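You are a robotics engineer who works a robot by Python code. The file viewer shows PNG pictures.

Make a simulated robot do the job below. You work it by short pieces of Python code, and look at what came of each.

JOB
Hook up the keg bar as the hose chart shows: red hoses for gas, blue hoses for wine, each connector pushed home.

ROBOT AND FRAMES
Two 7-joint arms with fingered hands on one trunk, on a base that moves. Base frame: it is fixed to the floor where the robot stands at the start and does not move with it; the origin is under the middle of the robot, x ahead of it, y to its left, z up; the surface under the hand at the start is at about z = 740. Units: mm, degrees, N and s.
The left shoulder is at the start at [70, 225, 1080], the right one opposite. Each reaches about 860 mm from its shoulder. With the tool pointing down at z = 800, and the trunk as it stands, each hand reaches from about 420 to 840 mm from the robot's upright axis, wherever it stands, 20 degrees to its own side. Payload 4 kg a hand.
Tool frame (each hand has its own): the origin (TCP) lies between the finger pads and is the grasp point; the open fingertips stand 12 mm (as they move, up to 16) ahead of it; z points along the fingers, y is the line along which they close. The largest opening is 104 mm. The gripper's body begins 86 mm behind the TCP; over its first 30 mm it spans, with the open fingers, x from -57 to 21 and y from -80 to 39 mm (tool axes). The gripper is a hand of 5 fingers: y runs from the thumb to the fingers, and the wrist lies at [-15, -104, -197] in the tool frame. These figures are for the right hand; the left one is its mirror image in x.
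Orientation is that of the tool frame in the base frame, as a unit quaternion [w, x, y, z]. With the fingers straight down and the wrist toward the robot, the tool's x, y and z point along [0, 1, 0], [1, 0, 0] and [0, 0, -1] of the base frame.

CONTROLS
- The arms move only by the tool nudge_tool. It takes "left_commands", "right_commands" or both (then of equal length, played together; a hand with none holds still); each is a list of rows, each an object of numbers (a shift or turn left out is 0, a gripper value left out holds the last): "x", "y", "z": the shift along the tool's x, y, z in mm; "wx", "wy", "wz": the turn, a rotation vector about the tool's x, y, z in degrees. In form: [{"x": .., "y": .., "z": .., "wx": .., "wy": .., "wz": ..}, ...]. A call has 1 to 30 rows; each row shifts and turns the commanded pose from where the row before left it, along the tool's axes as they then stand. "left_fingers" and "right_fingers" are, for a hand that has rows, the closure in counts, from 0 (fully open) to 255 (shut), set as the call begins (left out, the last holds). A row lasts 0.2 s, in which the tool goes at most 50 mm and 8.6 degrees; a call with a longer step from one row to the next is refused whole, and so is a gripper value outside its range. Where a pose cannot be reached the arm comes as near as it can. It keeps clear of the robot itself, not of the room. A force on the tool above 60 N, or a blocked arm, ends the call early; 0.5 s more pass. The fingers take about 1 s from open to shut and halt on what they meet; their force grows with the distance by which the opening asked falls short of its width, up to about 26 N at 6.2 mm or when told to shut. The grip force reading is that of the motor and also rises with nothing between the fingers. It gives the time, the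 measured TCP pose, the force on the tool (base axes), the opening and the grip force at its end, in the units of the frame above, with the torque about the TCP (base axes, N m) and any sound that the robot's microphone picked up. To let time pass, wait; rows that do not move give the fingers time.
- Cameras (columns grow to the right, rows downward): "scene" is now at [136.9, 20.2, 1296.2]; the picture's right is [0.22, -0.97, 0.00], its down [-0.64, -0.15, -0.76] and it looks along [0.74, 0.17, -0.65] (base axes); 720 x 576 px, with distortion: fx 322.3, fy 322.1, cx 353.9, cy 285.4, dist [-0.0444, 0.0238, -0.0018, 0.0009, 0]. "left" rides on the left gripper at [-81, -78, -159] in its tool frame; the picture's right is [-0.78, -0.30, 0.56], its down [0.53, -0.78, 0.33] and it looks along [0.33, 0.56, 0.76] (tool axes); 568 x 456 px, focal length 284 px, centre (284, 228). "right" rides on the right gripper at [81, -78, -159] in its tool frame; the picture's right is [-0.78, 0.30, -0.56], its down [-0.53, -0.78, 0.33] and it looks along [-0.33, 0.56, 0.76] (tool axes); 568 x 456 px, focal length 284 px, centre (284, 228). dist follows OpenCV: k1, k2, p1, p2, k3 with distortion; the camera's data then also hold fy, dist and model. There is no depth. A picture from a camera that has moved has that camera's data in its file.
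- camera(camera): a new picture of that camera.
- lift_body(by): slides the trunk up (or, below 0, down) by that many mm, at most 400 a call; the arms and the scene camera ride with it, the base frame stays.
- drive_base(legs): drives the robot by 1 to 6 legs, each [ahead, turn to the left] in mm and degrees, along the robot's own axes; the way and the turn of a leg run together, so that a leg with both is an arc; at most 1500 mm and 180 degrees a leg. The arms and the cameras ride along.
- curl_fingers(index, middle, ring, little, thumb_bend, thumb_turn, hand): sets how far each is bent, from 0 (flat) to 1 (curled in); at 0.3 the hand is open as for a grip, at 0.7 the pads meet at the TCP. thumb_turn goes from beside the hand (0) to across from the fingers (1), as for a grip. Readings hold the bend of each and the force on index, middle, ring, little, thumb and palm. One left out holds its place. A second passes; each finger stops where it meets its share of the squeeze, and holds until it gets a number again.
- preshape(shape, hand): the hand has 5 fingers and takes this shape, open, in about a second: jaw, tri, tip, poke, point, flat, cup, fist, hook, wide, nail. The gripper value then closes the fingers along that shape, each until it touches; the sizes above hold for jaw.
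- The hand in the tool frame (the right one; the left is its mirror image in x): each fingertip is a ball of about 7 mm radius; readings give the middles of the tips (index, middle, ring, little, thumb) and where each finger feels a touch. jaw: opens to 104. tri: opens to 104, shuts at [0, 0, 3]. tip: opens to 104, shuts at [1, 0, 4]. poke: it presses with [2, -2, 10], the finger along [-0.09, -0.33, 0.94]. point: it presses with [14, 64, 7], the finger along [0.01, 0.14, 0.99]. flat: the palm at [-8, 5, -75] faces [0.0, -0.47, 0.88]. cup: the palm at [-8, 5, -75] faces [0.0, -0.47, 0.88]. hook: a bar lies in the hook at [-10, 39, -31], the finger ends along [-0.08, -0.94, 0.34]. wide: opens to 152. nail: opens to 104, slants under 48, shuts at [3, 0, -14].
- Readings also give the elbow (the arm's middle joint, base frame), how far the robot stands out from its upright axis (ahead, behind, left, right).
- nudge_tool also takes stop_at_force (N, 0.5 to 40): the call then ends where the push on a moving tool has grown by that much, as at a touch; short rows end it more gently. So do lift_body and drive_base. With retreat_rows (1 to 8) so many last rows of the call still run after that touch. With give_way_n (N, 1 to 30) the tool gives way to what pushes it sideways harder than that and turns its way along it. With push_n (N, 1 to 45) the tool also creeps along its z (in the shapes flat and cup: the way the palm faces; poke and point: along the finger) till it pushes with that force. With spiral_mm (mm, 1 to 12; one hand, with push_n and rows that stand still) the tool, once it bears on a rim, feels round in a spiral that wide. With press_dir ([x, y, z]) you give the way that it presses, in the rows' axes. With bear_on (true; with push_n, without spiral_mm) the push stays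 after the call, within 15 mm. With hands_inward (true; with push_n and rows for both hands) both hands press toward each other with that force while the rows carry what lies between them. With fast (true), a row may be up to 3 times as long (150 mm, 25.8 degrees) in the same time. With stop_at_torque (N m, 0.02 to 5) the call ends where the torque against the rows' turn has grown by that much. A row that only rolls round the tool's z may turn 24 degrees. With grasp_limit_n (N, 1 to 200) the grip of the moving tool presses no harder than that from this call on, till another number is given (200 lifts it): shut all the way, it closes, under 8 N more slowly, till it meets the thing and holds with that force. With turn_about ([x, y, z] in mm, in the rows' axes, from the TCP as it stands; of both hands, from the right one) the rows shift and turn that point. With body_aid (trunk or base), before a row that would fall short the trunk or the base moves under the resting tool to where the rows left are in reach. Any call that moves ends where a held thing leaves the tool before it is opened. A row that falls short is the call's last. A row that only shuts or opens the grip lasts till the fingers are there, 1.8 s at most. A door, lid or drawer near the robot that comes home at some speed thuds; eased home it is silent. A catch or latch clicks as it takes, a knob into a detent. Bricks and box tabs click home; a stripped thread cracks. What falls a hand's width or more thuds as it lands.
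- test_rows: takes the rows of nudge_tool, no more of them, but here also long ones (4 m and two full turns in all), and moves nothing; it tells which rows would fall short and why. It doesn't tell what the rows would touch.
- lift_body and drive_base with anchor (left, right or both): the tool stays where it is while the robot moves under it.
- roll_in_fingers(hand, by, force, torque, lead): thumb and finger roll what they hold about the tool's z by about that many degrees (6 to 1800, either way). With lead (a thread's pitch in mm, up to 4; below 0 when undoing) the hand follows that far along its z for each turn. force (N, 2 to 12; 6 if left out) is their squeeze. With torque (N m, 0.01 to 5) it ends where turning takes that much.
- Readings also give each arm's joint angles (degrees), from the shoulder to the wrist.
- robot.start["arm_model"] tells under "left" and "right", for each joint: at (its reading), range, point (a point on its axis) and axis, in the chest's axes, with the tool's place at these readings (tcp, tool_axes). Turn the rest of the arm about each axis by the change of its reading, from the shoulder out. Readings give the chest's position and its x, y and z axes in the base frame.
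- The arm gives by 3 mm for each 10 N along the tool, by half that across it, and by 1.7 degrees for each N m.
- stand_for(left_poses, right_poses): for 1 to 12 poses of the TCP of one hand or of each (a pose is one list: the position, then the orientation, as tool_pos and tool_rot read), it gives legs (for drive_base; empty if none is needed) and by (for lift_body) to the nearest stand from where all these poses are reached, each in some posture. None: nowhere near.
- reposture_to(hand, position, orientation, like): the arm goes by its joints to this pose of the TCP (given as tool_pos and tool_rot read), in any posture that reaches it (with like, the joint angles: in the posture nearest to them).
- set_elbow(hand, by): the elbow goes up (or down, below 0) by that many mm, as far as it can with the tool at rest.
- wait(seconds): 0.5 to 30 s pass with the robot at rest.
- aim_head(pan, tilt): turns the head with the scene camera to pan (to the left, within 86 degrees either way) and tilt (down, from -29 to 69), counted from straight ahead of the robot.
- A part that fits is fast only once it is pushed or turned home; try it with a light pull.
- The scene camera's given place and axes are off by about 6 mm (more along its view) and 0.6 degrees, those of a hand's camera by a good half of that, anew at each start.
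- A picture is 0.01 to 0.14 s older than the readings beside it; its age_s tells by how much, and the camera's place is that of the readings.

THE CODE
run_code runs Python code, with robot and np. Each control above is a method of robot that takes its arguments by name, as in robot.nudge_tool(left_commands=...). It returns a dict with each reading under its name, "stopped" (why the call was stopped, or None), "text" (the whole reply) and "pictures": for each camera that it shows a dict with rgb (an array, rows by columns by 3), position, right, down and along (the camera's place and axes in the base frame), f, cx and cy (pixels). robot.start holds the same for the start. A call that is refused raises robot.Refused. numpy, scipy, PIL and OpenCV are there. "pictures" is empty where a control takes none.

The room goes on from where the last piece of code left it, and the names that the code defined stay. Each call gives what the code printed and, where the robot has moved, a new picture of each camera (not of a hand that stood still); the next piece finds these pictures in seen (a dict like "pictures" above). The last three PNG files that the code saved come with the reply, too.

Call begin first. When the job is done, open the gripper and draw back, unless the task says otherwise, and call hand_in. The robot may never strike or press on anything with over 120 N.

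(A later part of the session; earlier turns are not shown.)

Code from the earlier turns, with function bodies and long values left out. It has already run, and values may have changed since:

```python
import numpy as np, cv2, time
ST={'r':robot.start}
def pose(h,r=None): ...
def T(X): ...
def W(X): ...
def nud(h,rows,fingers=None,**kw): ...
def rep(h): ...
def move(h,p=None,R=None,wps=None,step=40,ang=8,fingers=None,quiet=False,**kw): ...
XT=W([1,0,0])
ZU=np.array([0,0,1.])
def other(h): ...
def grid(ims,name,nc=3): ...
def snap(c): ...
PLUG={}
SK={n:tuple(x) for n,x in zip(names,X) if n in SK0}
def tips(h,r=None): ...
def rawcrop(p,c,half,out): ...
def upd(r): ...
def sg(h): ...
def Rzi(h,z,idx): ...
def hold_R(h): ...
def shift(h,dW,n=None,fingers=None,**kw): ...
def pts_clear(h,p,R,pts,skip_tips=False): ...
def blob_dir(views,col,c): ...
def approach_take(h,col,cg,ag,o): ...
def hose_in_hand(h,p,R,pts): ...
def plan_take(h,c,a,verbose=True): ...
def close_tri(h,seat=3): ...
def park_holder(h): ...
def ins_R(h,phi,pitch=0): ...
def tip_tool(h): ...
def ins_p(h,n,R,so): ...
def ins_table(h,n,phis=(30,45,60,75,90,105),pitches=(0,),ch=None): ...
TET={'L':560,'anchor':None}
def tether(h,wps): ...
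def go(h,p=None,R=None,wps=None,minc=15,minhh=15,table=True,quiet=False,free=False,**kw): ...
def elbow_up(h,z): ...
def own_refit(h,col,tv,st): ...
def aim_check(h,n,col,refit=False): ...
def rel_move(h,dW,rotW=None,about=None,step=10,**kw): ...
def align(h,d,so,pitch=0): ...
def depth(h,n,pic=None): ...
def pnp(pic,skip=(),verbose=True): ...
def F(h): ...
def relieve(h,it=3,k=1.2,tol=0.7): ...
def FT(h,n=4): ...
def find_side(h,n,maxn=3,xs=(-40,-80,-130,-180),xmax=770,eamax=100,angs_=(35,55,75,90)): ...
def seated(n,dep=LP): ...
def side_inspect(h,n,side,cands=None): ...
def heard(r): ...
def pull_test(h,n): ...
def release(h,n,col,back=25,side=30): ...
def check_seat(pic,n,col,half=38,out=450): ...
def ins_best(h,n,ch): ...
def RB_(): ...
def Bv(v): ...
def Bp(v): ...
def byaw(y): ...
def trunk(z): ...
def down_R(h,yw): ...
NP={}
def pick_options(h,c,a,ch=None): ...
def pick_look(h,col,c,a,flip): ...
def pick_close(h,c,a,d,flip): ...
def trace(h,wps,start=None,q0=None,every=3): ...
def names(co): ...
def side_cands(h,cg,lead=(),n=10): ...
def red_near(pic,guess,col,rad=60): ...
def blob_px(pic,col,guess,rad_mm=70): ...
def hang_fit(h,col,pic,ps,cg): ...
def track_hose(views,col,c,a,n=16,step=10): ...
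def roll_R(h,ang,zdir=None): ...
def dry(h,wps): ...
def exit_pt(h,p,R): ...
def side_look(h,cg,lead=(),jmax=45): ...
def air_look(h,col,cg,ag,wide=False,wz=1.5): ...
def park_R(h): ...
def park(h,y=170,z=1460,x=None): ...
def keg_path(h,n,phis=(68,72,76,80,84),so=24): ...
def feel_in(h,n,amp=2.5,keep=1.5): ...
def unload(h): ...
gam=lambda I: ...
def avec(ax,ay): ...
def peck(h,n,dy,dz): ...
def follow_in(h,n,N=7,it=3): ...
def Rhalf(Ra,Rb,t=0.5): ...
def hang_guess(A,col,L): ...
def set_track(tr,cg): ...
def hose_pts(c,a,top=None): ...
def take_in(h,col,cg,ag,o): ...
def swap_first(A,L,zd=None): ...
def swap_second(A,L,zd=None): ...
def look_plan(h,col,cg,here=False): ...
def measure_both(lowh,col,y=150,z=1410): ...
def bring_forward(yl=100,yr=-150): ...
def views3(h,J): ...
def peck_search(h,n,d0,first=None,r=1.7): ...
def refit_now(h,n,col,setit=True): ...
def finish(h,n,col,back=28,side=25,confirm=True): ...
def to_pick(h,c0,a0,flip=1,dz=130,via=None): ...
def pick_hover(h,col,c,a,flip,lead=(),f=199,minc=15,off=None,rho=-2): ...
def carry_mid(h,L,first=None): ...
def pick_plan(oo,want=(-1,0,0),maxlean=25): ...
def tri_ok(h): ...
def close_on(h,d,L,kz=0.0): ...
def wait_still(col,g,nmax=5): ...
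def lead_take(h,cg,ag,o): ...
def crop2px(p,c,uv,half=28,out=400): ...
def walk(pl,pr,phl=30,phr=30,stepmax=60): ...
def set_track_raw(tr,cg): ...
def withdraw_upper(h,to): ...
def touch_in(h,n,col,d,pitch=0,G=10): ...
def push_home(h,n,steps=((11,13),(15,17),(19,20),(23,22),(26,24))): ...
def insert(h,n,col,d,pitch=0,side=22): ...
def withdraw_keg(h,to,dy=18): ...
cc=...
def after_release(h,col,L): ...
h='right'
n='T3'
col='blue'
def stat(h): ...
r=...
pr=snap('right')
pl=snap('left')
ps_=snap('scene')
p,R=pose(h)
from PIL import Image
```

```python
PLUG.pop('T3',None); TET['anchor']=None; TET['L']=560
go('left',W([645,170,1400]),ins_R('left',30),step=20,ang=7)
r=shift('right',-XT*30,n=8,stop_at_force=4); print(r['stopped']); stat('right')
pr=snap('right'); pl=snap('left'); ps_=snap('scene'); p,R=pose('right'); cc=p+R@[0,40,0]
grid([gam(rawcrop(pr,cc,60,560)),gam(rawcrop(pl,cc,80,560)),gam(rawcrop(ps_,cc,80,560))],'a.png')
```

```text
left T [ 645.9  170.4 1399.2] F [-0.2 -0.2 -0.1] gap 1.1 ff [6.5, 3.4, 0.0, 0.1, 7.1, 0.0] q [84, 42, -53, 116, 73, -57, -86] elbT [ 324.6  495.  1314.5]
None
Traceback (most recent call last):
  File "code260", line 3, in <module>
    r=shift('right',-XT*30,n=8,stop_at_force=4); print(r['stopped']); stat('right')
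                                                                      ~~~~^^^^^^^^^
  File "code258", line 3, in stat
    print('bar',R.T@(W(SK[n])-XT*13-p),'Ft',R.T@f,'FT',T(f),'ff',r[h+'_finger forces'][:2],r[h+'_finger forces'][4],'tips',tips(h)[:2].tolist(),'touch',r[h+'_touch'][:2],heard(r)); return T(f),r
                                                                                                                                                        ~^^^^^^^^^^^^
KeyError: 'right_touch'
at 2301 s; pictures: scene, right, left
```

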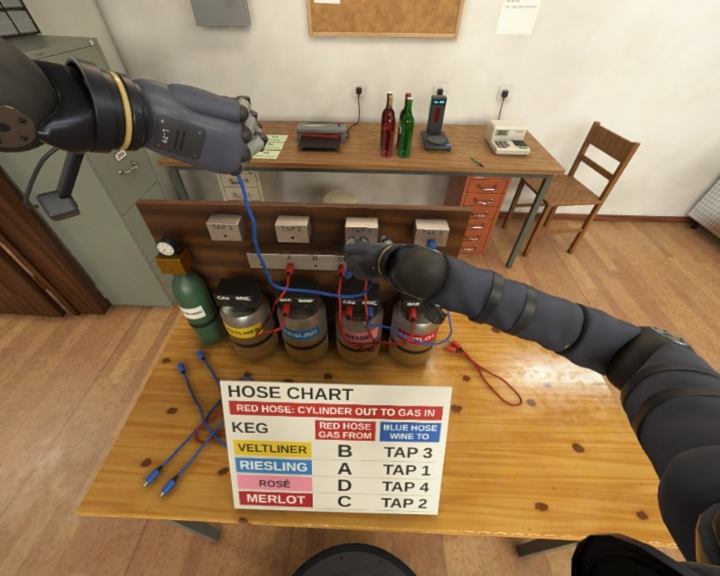

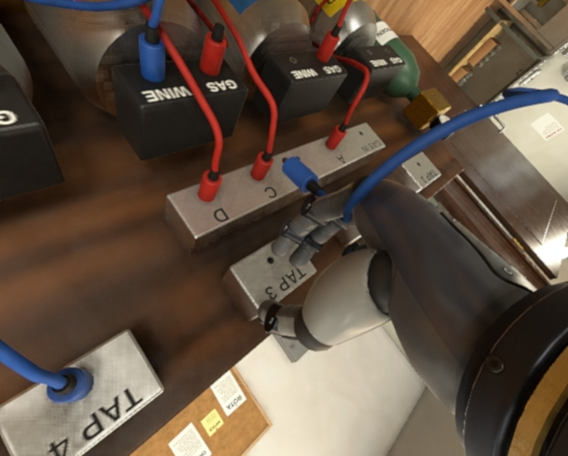

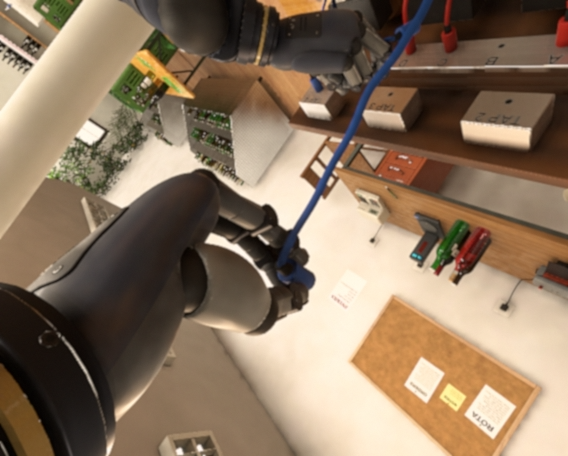

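```python
p,R=pose('right')
go('right',wps=[(p-XT*50+ZU*30,R),(W([650,-20,1260]),ins_R('right',30))],step=12,minc=5,stop_at_force=4)
rep('right')
```

```text
right T [ 650.8  -18.2 1259.9] F [-0.5 -1.1  0.2] gap 30.2 ff [0.0, 0.0, 0.0, 0.0, 0.0, 0.0] q [63, 43, -52, 136, 33, -84, -52] elbT [ 485.2 -364.9 1227.8]
right T [ 650.8  -18.2 1259.9] F [-0.5 -1.1  0.2] gap 30.2 ff [0.0, 0.0, 0.0, 0.0, 0.0, 0.0] q [63, 43, -52, 136, 33, -84, -52] elbT [ 485.2 -364.9 1227.8]
at 2308 s; pictures: scene, right
```

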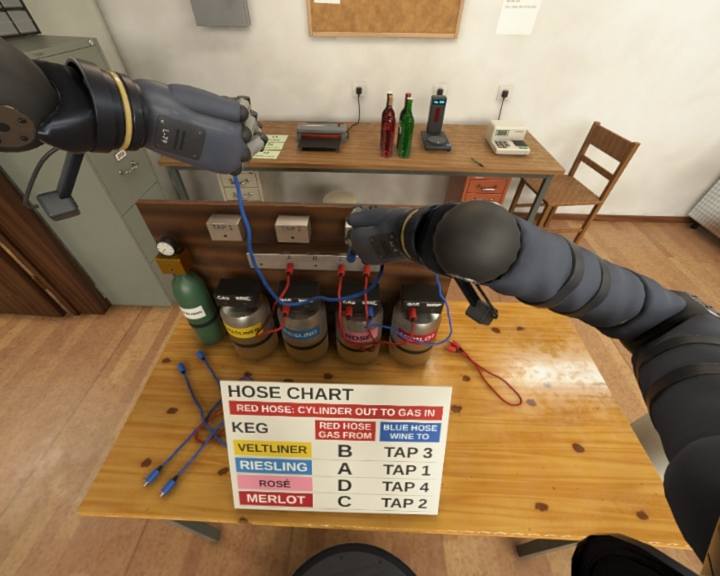

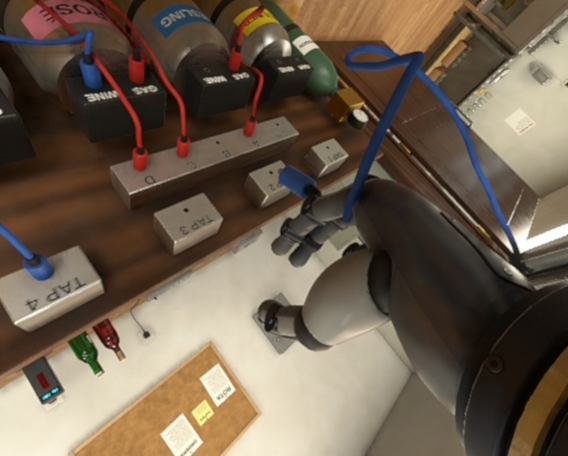

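```python
import types
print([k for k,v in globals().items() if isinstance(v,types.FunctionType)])
trunk(1420); upd(robot.aim_head(pan=-8,tilt=45))
go('left',W([540,110,1540]),Rhalf(pose('left')[1],hold_R('left'),0.6),step=20,ang=6)
go('right',W([560,-70,1330]),Rzi('right',W([.6,.6,-.3]),W([0,0,-1])),step=20,ang=6)
go('left',W([490,40,1640]),hold_R('left'),step=20,ang=6)
print(tips('left')[[0,1,4]])
```

```text
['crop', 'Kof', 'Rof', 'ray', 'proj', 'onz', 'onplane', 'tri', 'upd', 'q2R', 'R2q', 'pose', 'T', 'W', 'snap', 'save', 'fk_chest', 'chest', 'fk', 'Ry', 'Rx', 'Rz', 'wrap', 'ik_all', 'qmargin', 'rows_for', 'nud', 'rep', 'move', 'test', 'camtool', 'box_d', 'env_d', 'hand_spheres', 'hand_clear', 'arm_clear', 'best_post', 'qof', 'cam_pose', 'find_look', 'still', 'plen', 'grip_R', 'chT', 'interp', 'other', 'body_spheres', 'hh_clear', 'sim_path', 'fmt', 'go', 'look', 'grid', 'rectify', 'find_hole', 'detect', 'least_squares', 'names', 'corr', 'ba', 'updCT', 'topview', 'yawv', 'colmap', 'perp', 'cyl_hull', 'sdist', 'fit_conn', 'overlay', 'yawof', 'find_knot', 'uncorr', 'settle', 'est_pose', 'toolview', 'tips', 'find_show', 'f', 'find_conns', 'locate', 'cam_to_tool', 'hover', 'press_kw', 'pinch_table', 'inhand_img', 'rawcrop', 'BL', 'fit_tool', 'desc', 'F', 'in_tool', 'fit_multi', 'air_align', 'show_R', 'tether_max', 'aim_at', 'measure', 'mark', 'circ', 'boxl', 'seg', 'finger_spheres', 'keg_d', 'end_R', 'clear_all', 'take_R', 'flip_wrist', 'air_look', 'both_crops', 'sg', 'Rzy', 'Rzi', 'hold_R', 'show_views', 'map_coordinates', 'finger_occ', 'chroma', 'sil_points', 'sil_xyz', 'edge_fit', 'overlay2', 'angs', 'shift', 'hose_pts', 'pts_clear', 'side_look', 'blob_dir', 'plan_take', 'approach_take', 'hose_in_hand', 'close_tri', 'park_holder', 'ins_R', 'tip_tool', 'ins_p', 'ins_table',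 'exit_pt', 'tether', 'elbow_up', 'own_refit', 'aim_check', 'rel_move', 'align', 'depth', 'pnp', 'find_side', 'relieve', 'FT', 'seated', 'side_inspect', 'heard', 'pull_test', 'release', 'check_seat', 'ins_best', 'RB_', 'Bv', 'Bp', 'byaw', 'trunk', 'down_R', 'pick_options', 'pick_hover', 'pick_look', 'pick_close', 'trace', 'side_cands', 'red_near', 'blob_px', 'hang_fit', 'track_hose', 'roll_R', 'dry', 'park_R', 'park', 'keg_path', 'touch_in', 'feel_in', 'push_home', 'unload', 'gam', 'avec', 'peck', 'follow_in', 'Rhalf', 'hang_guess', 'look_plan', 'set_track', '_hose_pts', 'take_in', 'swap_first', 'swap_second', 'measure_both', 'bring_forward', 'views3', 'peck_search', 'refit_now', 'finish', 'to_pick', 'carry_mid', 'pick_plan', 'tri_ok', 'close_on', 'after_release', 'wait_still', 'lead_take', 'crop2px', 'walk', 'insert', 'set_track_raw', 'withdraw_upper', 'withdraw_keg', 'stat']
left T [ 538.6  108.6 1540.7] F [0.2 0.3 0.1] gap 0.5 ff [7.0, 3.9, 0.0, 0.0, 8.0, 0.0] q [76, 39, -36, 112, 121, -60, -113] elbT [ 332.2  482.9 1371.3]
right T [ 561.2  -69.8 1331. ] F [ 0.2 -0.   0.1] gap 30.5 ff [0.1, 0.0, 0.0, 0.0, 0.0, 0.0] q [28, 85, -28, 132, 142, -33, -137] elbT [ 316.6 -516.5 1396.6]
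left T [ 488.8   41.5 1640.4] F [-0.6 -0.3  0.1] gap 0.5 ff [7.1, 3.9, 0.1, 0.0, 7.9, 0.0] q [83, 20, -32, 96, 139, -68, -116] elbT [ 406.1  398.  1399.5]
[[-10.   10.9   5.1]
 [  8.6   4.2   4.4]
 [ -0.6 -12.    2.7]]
at 2319 s; pictures: scene, right, left
```

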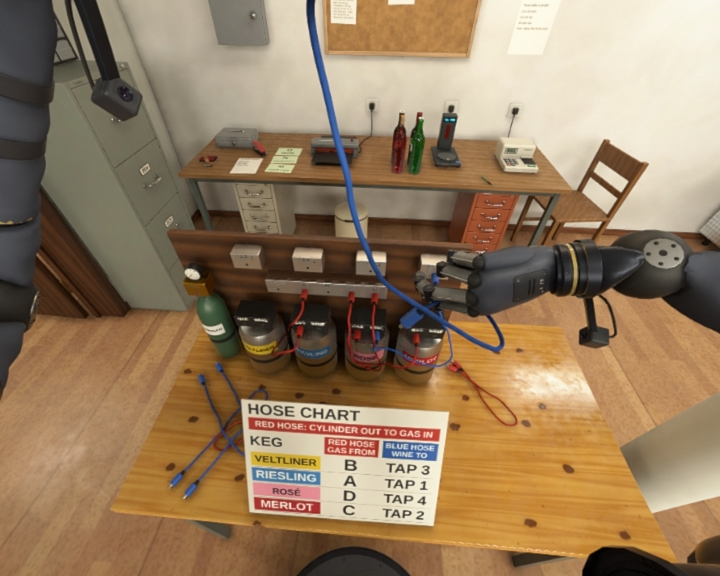

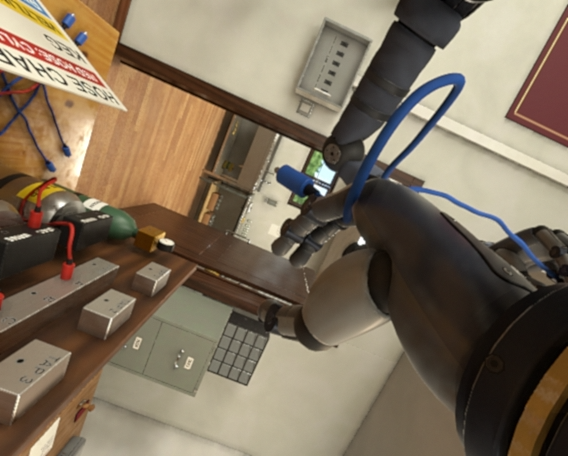

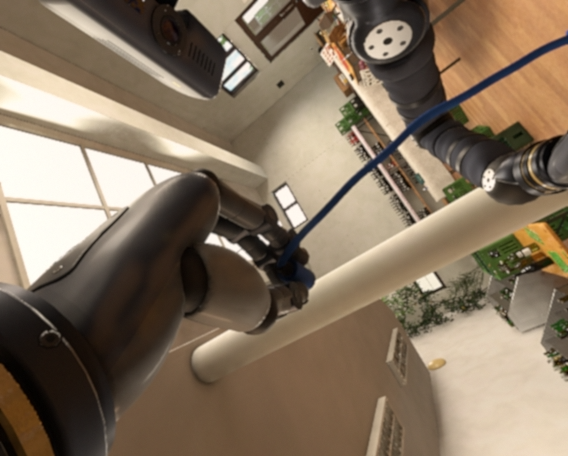

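```python
wps=[(W([500,-50,1280]),Rzi('right',W([0,.7,-.75]),W([-1,0,0])))]; dry('right',wps)
go('right',wps=wps,step=15,ang=5,stop_at_force=3)
go('left',W([490,20,1720]),hold_R('left'),step=12,stop_at_force=2,free=True)
upd(robot.aim_head(pan=-8,tilt=55)); print(tips('left')[[0,1,4]])
```

```text
right [500, -50, 1280] hand 254 chart#17 arm 253 self 228 hh 244 jump 7 m 13 fail None q [26, 80, -36, 129, 151, -34, -78]
right T [ 499.8  -49.6 1281.6] F [ 0.3  0.  -1.3] gap 30.5 ff [0.0, 0.0, 0.1, 0.0, 0.0, 0.0] q [28, 80, -38, 129, 151, -34, -78] elbT [ 332.6 -508.6 1367. ]
left T [ 491.3   18.7 1722.4] F [-0.3  1.  -0.4] gap 0.4 ff [7.1, 4.4, 0.0, 0.1, 8.1, 0.0] q [96, 14, -33, 83, 140, -68, -114] elbT [ 417.2  369.8 1470.4]
[[-10.   10.9   5.1]
 [  9.1   5.7   3.7]
 [  1.1 -11.5   3. ]]
at 2328 s; pictures: scene, right, left
```

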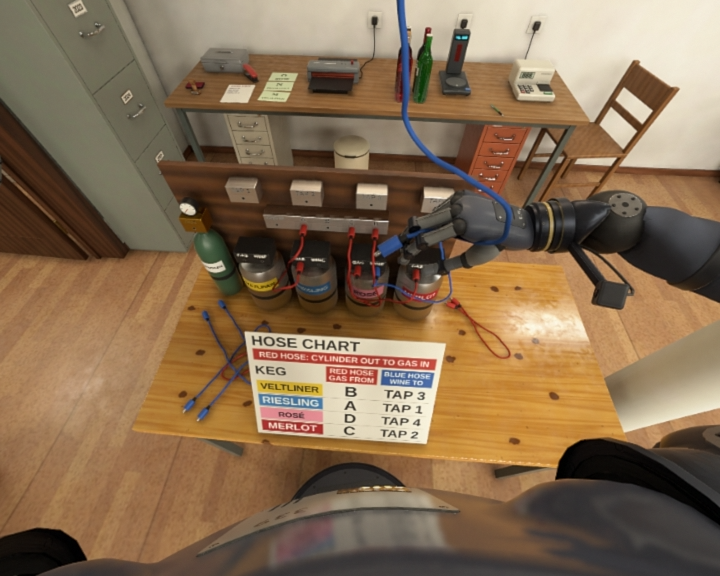

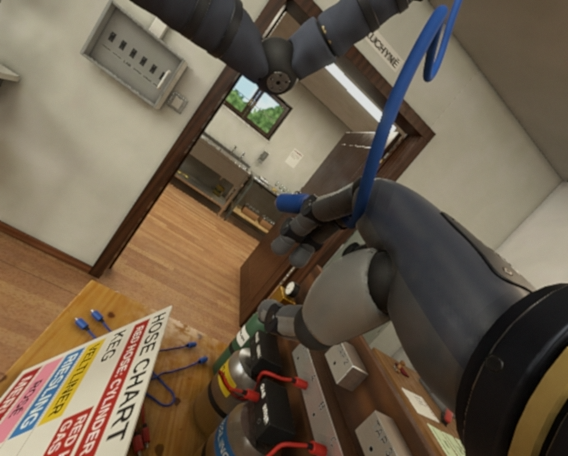

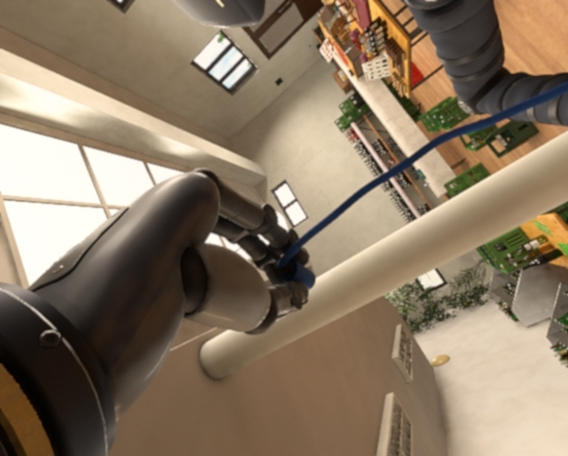

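```python
i0=snap('scene')['rgb']
r=upd(robot.curl_fingers(hand='right',index=0.3,middle=0.65)); i1=snap('scene')['rgb']
r=upd(robot.curl_fingers(hand='right',index=0.05,middle=0.7)); print(heard(r), r['right_finger forces'])
upd(robot.wait(seconds=1)); grid([i1,snap('scene')['rgb']],'a.png')
```

```text
[] [0.1, 0.1, 0.1, 0.0, 0.1, 0.0]
at 2332 s; pictures: scene, right, a.png
```

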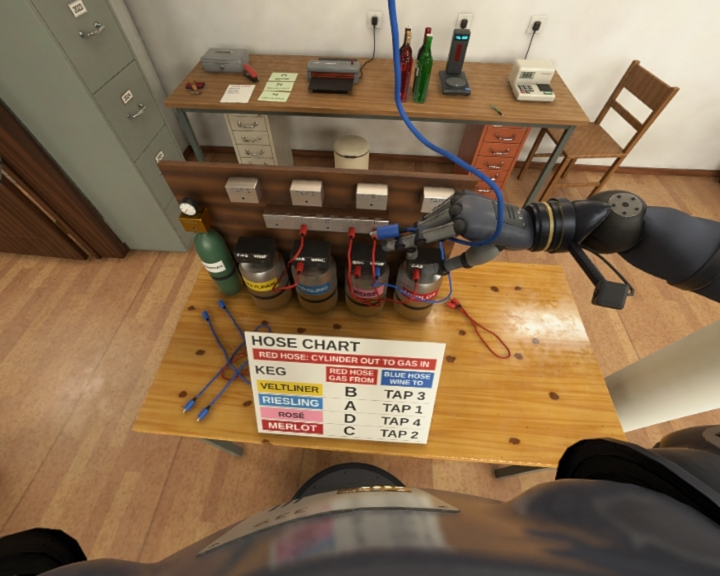

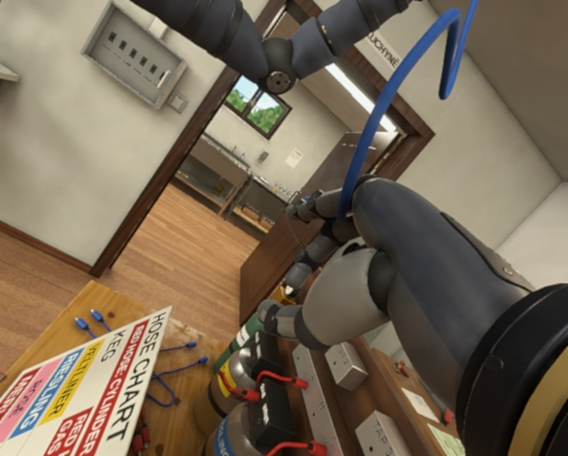

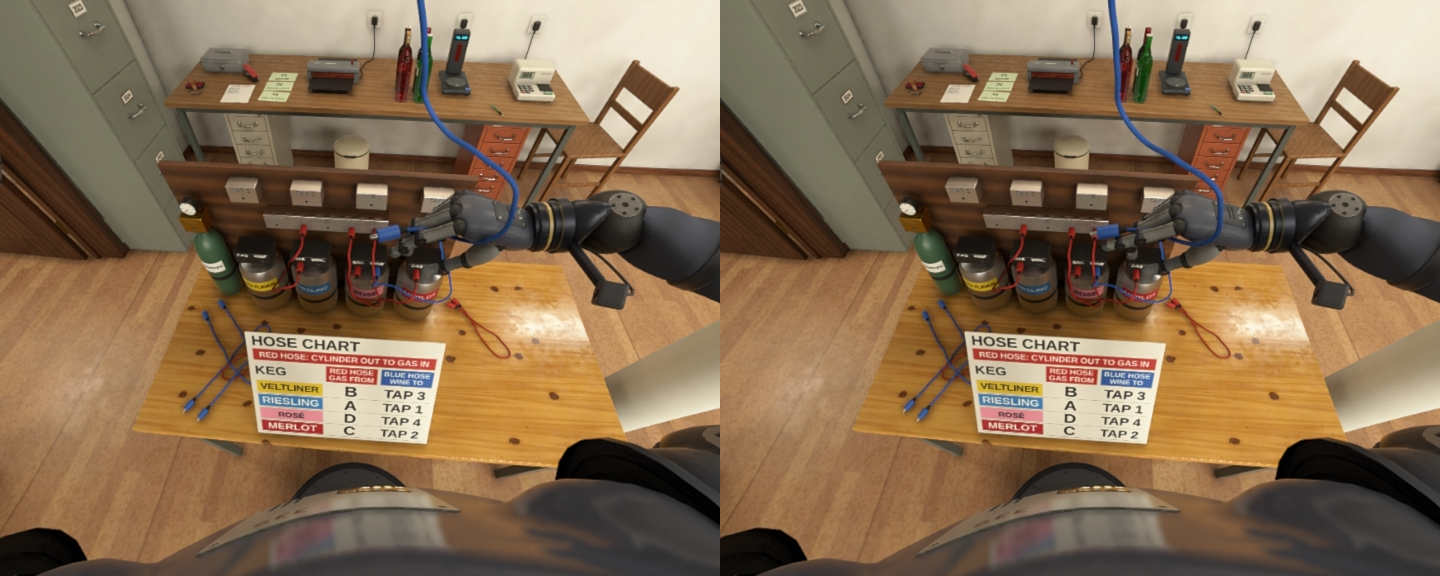

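```python
ps_=snap('scene'); pr=snap('right'); p,R=pose('right'); cc=p+R@[10,60,-40]
grid([gam(rawcrop(ps_,cc,90,640)),gam(rawcrop(pr,cc,70,640))],'a.png'); print(tips('right'), ST['r']['right_bend'], ST['r'].get('right_touch'))
```

```text
[[  8.7  57.6   3.4]
 [-10.9   6.9   3.9]
 [-24.8  -7.6 -54.7]
 [-35.9  -8.2 -62.1]
 [ -0.1 -24.5   3.2]] [0.31, 0.7, 0.95, 0.96, 0.58, 1.0] None
at 2332 s; pictures: a.png
```

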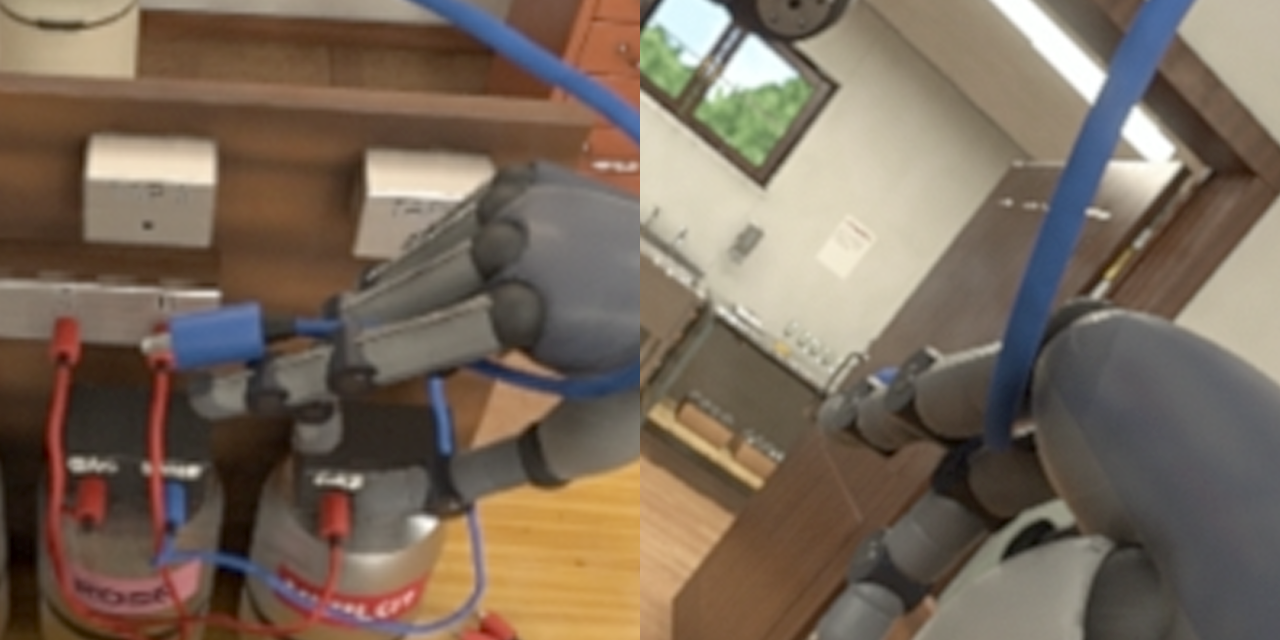

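```python
r=upd(robot.curl_fingers(hand='right',index=0.0)); print(r['right_bend'],r['right_finger forces'])
r=upd(robot.curl_fingers(hand='right',middle=0.95)); print(heard(r), r['right_bend'],r['right_finger forces'])
upd(robot.wait(seconds=1)); ps_=snap('scene'); pr=snap('right')
grid([gam(rawcrop(ps_,cc,90,640)),gam(rawcrop(pr,cc,70,640))],'a.png'); print(tips('right'), ST['r']['right_bend'])
```

```text
[0.27, 0.7, 0.95, 0.96, 0.58, 1.0] [0.0, 0.1, 0.0, 0.0, 0.1, 0.0]
[] [0.19, 0.77, 0.95, 0.96, 0.51, 1.0] [0.1, 0.1, 0.0, 0.1, 0.0, 0.0]
[[  8.5  78.7  -8.5]
 [-10.3 -17.7 -16.1]
 [-24.8  -7.6 -54.7]
 [-35.9  -8.2 -62.1]
 [ -0.1 -24.5   3.2]] [0.15, 0.81, 0.95, 0.96, 0.58, 1.0]
at 2337 s; pictures: scene, right, a.png
```

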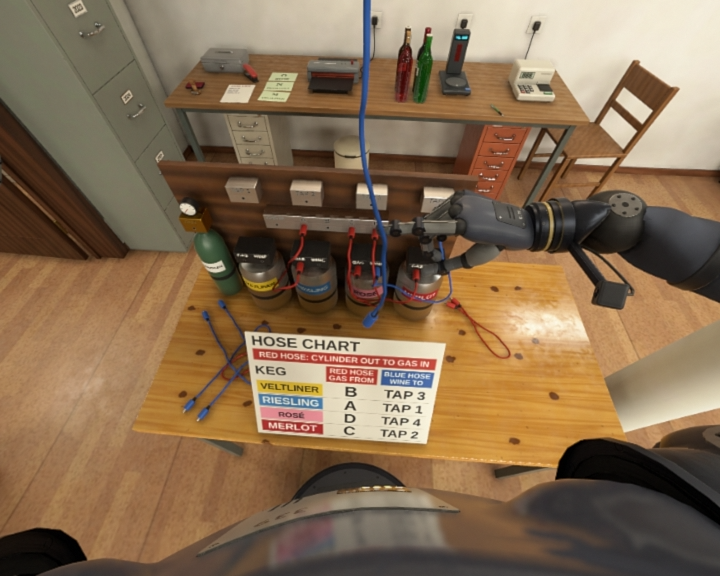

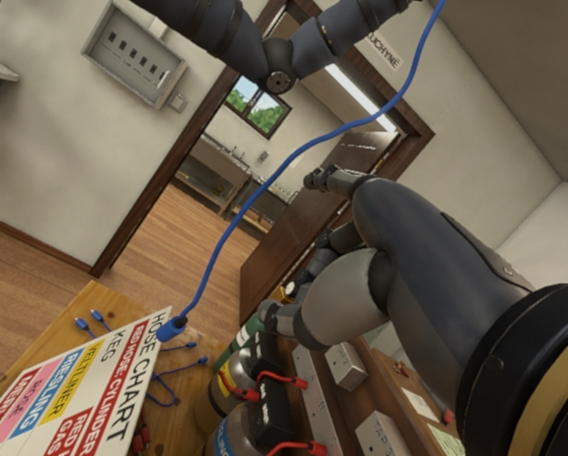

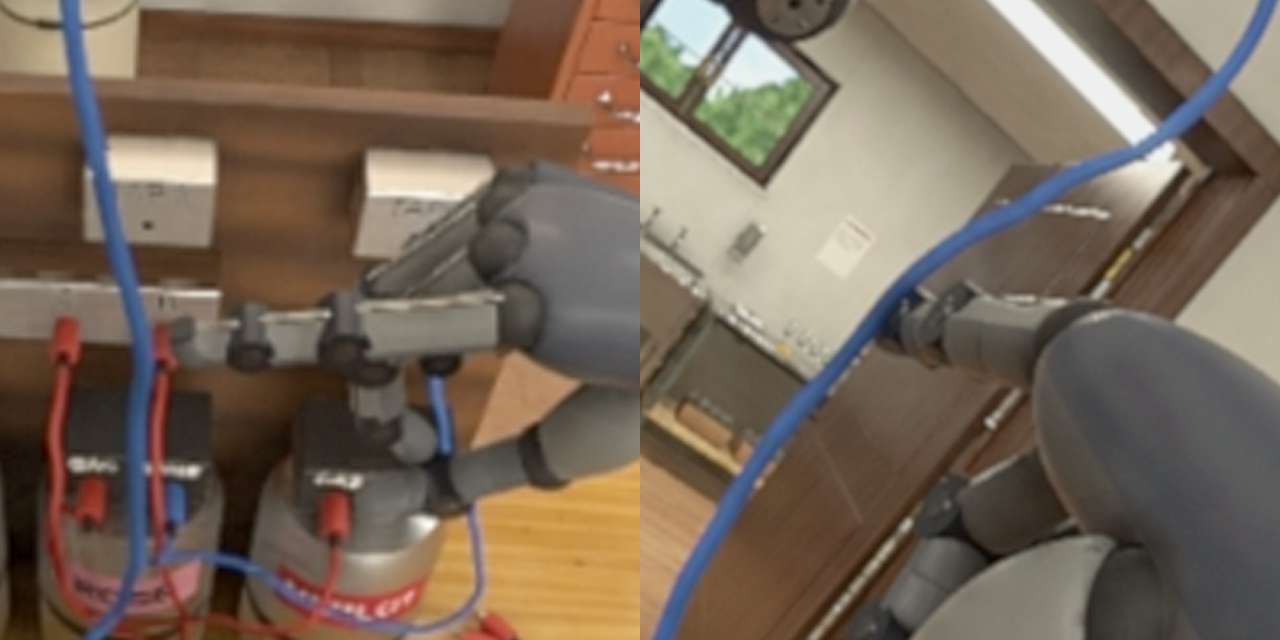

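```python
h='right'; TET['L']=0; TET['anchor']=None
p,R=pose(h); go(h,p+W([10,-70,-50]),R,free=True,quiet=True)
go('left',W([490,20,1740]),hold_R('left'),step=10,free=True,quiet=True)
GC=np.array([0,0,10.])
cg,ag,tr,oo=after_release(h,col,560)
print(T(cg),T(ag), tips('left')[[0,1,4]])
```

```text
swing px 0.1
right T [ 509.1 -120.1 1230.5] F [-0.6 -0.7 -0.4] gap 37.4 ff [0.0, 0.0, 0.0, 0.0, 0.0, 0.0] q [-17, 83, -1, 120, 163, -46, -98] elbT [ 291.5 -523.9 1375.5]
hand px [206.  230.5] scene [([353.0, 316.0], 277)] guess px [349.3 315.1]
tri [ 468.9   32.4 1177.4] [0.9 0.9]
[ 470.    30.6 1179.8] [-0.1  0.5 -0.9] {'n': [34, 32], 'rms': 0.24, 'sd': [0.1, 0.2, 0.3, 0.7, 1.0]}
[[3, -10, 19], [2, -16, 39], [-1, -20, 58], [-5, -22, 77], [-10, -23, 97], [-11, -22, 116], [-12, -21, 136], [-10, -20, 156], [-7, -19, 176]]
take lean 15 idx [-1.0, -0.0, 0.1] hose clear 3 vis 15 [40, 53, -52, 117, 116, -52, -37]
take lean 10 idx [-0.9, 0.2, 0.2] hose clear 0 vis 19 [55, 63, -74, 127, 107, -28, -18]
take lean 20 idx [-1.0, -0.3, -0.0] hose clear 3 vis 11 [35, 38, -39, 107, 113, -76, -44]
[ 470.    30.6 1179.8] [-0.1  0.5 -0.9] [[-10.   10.9   5.1]
 [  9.    3.9   3.7]
 [ -0.2 -12.1   3.2]]
at 2357 s; pictures: scene, right, left, a.png
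```

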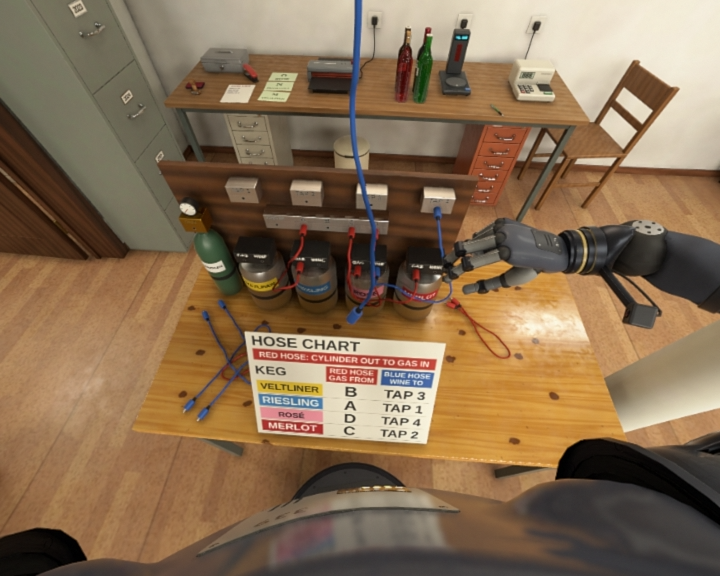

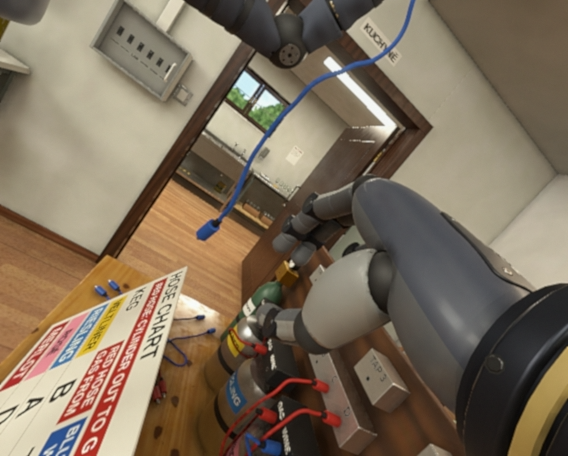

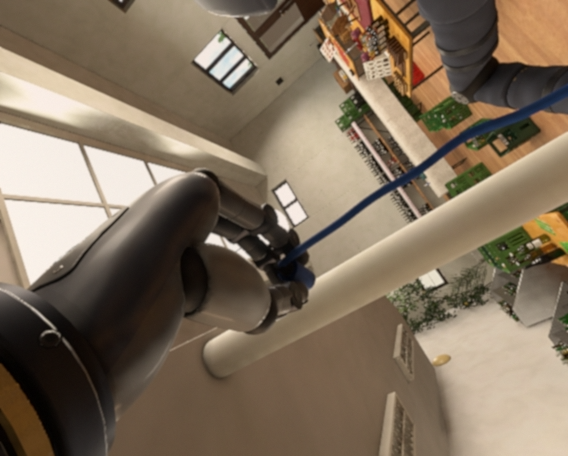

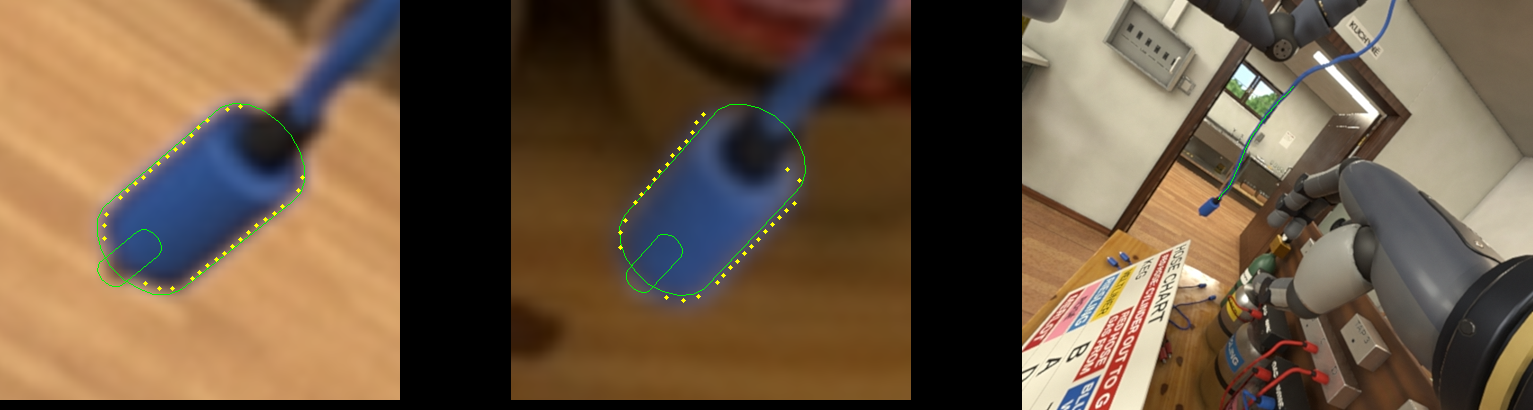

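```python
o=pick_plan(oo); lead_take(h,cg,ag,o); c2,a2,d=take_in(h,col,cg,ag,o)
```

```text
chosen lean 15 idx [-1.  -0.   0.1] clear 3 [40, 53, -52, 117, 116, -52, -37]
lead clear 95
approach clear 45
conn [ 471.1   29.5 1181.2] in tool [15.  -1.3  8.3] ax -15.3 ay 1.5 {'n': [37, 28], 'rms': 0.18, 'sd': [0.1, 0.2, 0.3, 0.4, 0.6]} gap 37.5
[-15.   -4.4   6.5]
conn [ 469.6   29.9 1179.7] in tool [-0.6  1.8 11.1] ax -15.8 ay -0.5 {'n': [37, 34], 'rms': 0.19, 'sd': [0.1, 0.2, 0.2, 0.4, 0.5]} gap 37.5
[-1.5  2.   0.4] z side view 1179.8
at 2364 s; pictures: scene, right, a.png
```

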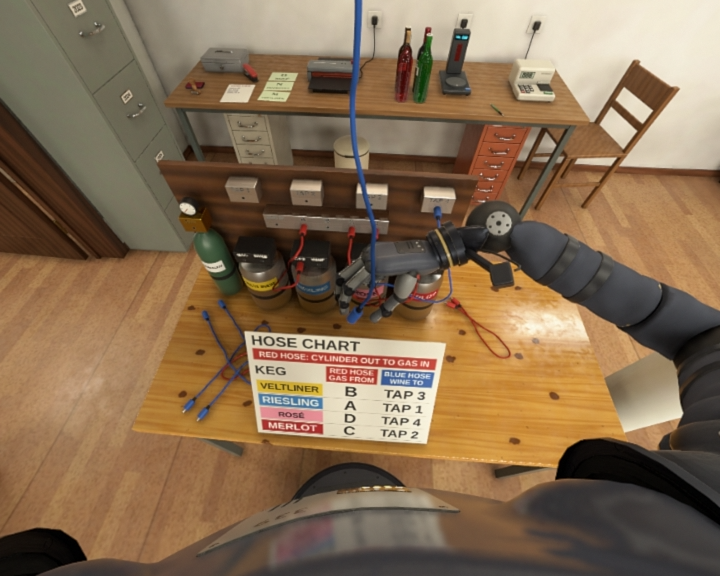

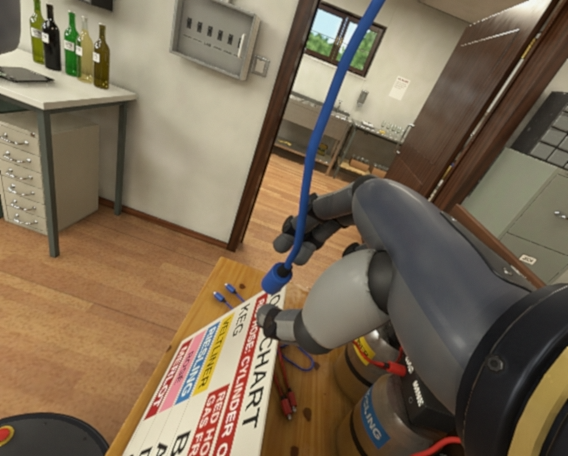

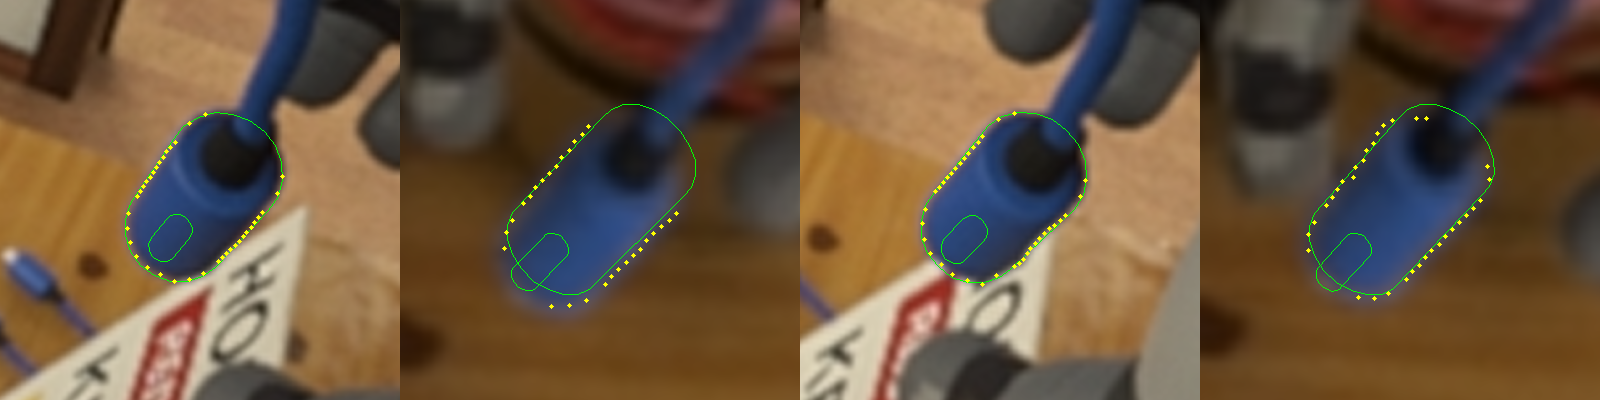

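```python
R=pose(h)[1]; ok=close_on(h,d+R[:,2]*1.0,560,kz=1.0); print(tips('left')[[0,1,4]])
print(NP)
```

```text
closed gap 5.2 [3.6, 4.6, 0.1, 0.0, 6.8, 0.0] [[8.6, 10.7, 3.7], [-7.8, 10.3, 4.8], [0.3, -12.4, 2.4]]
tri ok True
[[-10.   10.9   5.1]
 [  9.    3.9   3.7]
 [ -0.2 -12.1   3.2]]
{'right': 1}
at 2373 s; pictures: scene, right, a.png
```

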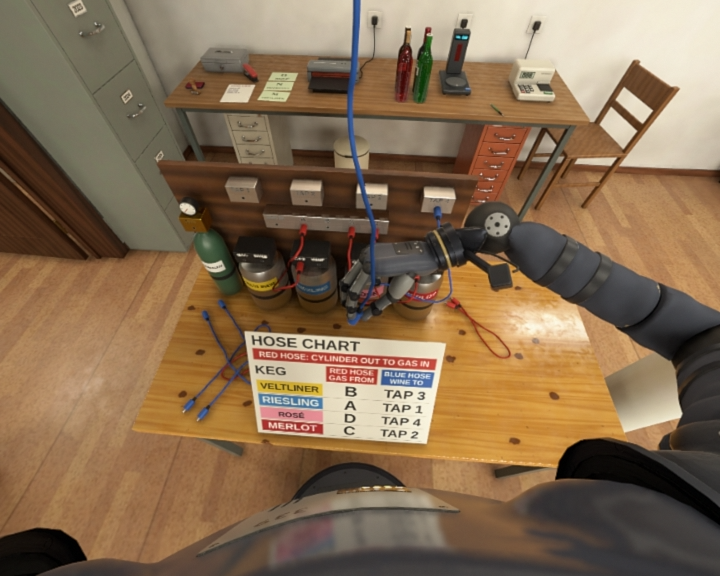

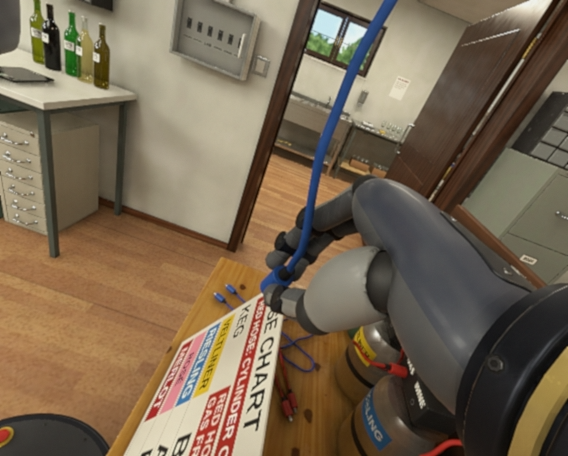

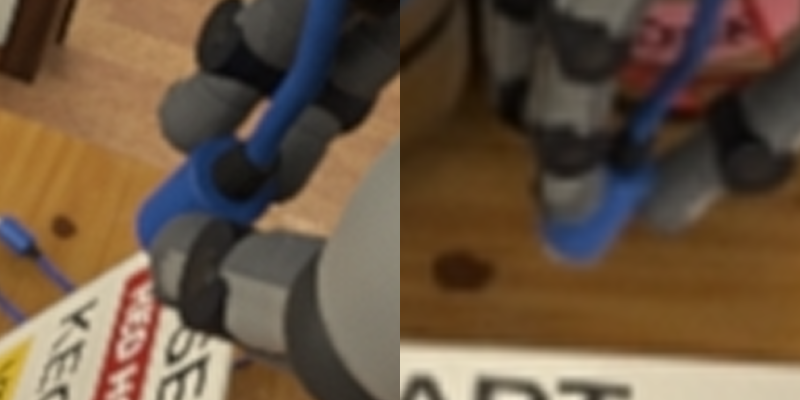

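```python
def swap_tri(A,L):
    B=other(A); s=sg(A)
    go(A,W([490,30*s,pose(A)[0][2]-70]),step=25,quiet=True)
    go(A,W([500,-190*s,1490]),roll_R(A,0),step=25,ang=7,quiet=True)
    go(B,wps=[(W([490,40*s,1290]),Rzi(B,W([0,-s,-1]),W([-1,0,-.3]))),(W([490,60*s,1420]),hold_R(B))],step=25,ang=7,quiet=True)
    go(A,W([510,-140*s,1340]),Rzi(A,W([.1,s,-.5]),W([-1,0,-.3])),step=25,ang=7); elbow_up(A,1260)
    go(B,W([490,40*s,1570+(L-430)*0.9]),hold_R(B),step=25,ang=7)
swap_tri('left',560); print(tips('left')[[0,1,4]])
```

```text
left T [ 509.4  140.4 1340.4] F [-0.3 -0.2 -0.5] gap 0.4 ff [7.6, 4.0, 0.0, 0.1, 8.0, 0.0] q [40, 38, -32, 101, 145, -69, -83] elbT [ 262.7  464.  1224.6]
left T [ 509.3  140.7 1340.8] F [0.4 0.5 0.7] gap 0.4 ff [7.4, 4.8, 0.1, 0.0, 8.0, 0.0] q [47, 44, -43, 101, 154, -65, -91] elbT [ 259.1  489.8 1259.7]
right T [ 489.5  -39.5 1687. ] F [ 0.4 -0.4 -0.4] gap 7.2 ff [3.9, 5.0, 0.0, 0.0, 7.8, 0.0] q [86, 47, -20, 107, 138, -65, -98] elbT [ 491.4 -388.2 1416.6]
[[ -9.   10.8   4.5]
 [  9.    3.9   3.7]
 [  0.  -12.1   3.1]]
at 2388 s; pictures: scene, right, left
```

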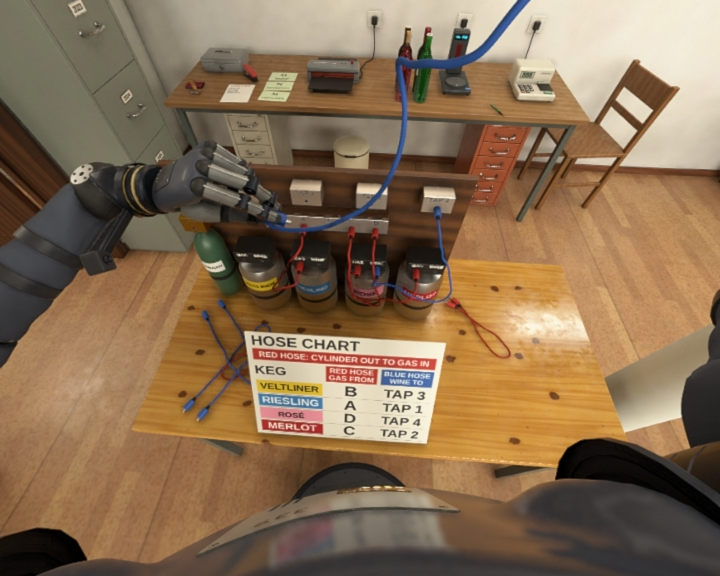

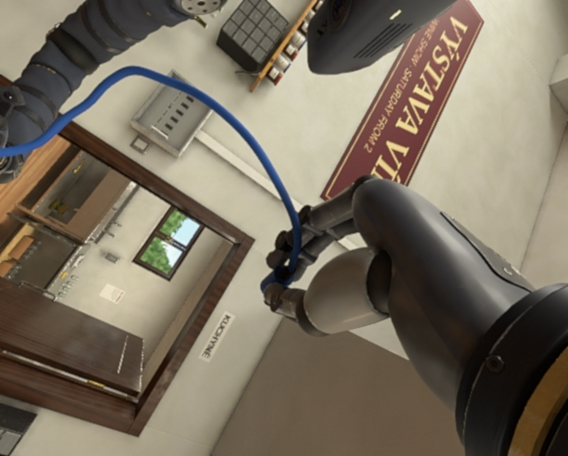

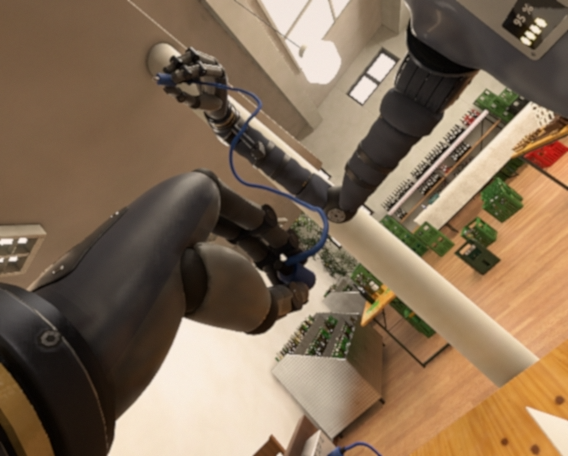

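```python
def swap_tri2(A,L):
    B=other(A); s=sg(A); TET['L']=L+55
    wps=[(W([500,-60*s,1250]),Rzi(A,W([.05,s,-.9]),W([-1,0,0]))),(W([490,0*s,1200]),Rzi(A,W([0,.6*s,-1]),W([-1,0,0])))]; dry(A,wps)
    go(A,wps=wps,step=15,ang=7,stop_at_force=3)
    move(B,W([490,20*s,1610+(L-430)]),step=8,stop_at_force=1.5)
    i1=snap('scene')['rgb']
    nud(A,[{}]*6,fingers=160); TET['L']=0
    p,R=pose(A); go(A,wps=[(p+W([40,0,10]),R),(p+W([50,-100*s,40]),R)],step=10,free=True)
    grid([i1,snap('scene')['rgb']],'s.png')
swap_tri2('left',560)
```

```text
left [500, 60, 1250] hand 223 chart#17 arm 250 self 167 hh 327 jump 6 m 15 fail None q [50, 42, -60, 109, 136, -46, -73]
left [490, 0, 1200] hand 177 chart#17 arm 251 self 159 hh 337 jump 7 m 33 fail None q [62, 33, -76, 110, 113, -40, -50]
left T [ 490.1    0.9 1199.1] F [ 0.5 -0.1  0.9] gap 0.8 ff [6.0, 2.5, 0.0, 0.0, 5.7, 0.0] q [59, 33, -72, 110, 109, -43, -47] elbT [ 332.2  446.4 1278.2]
right T [ 489.5  -20.8 1741.3] F [ 0.2 -0.2 -1.4] gap 7.0 ff [4.6, 5.4, 0.1, 0.0, 8.1, 0.1] q [97, 42, -25, 98, 136, -67, -95] elbT [ 503.8 -360.3 1471.7]
left T [ 541.6  102.4 1238.9] F [0.  0.1 0.1] gap 38.7 ff [0.0, 0.0, 0.0, 0.0, 0.0, 0.0] q [61, 39, -62, 100, 124, -59, -60] elbT [ 310.8  475.6 1296.7]
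at 2410 s; pictures: scene, right, left, s.png
```

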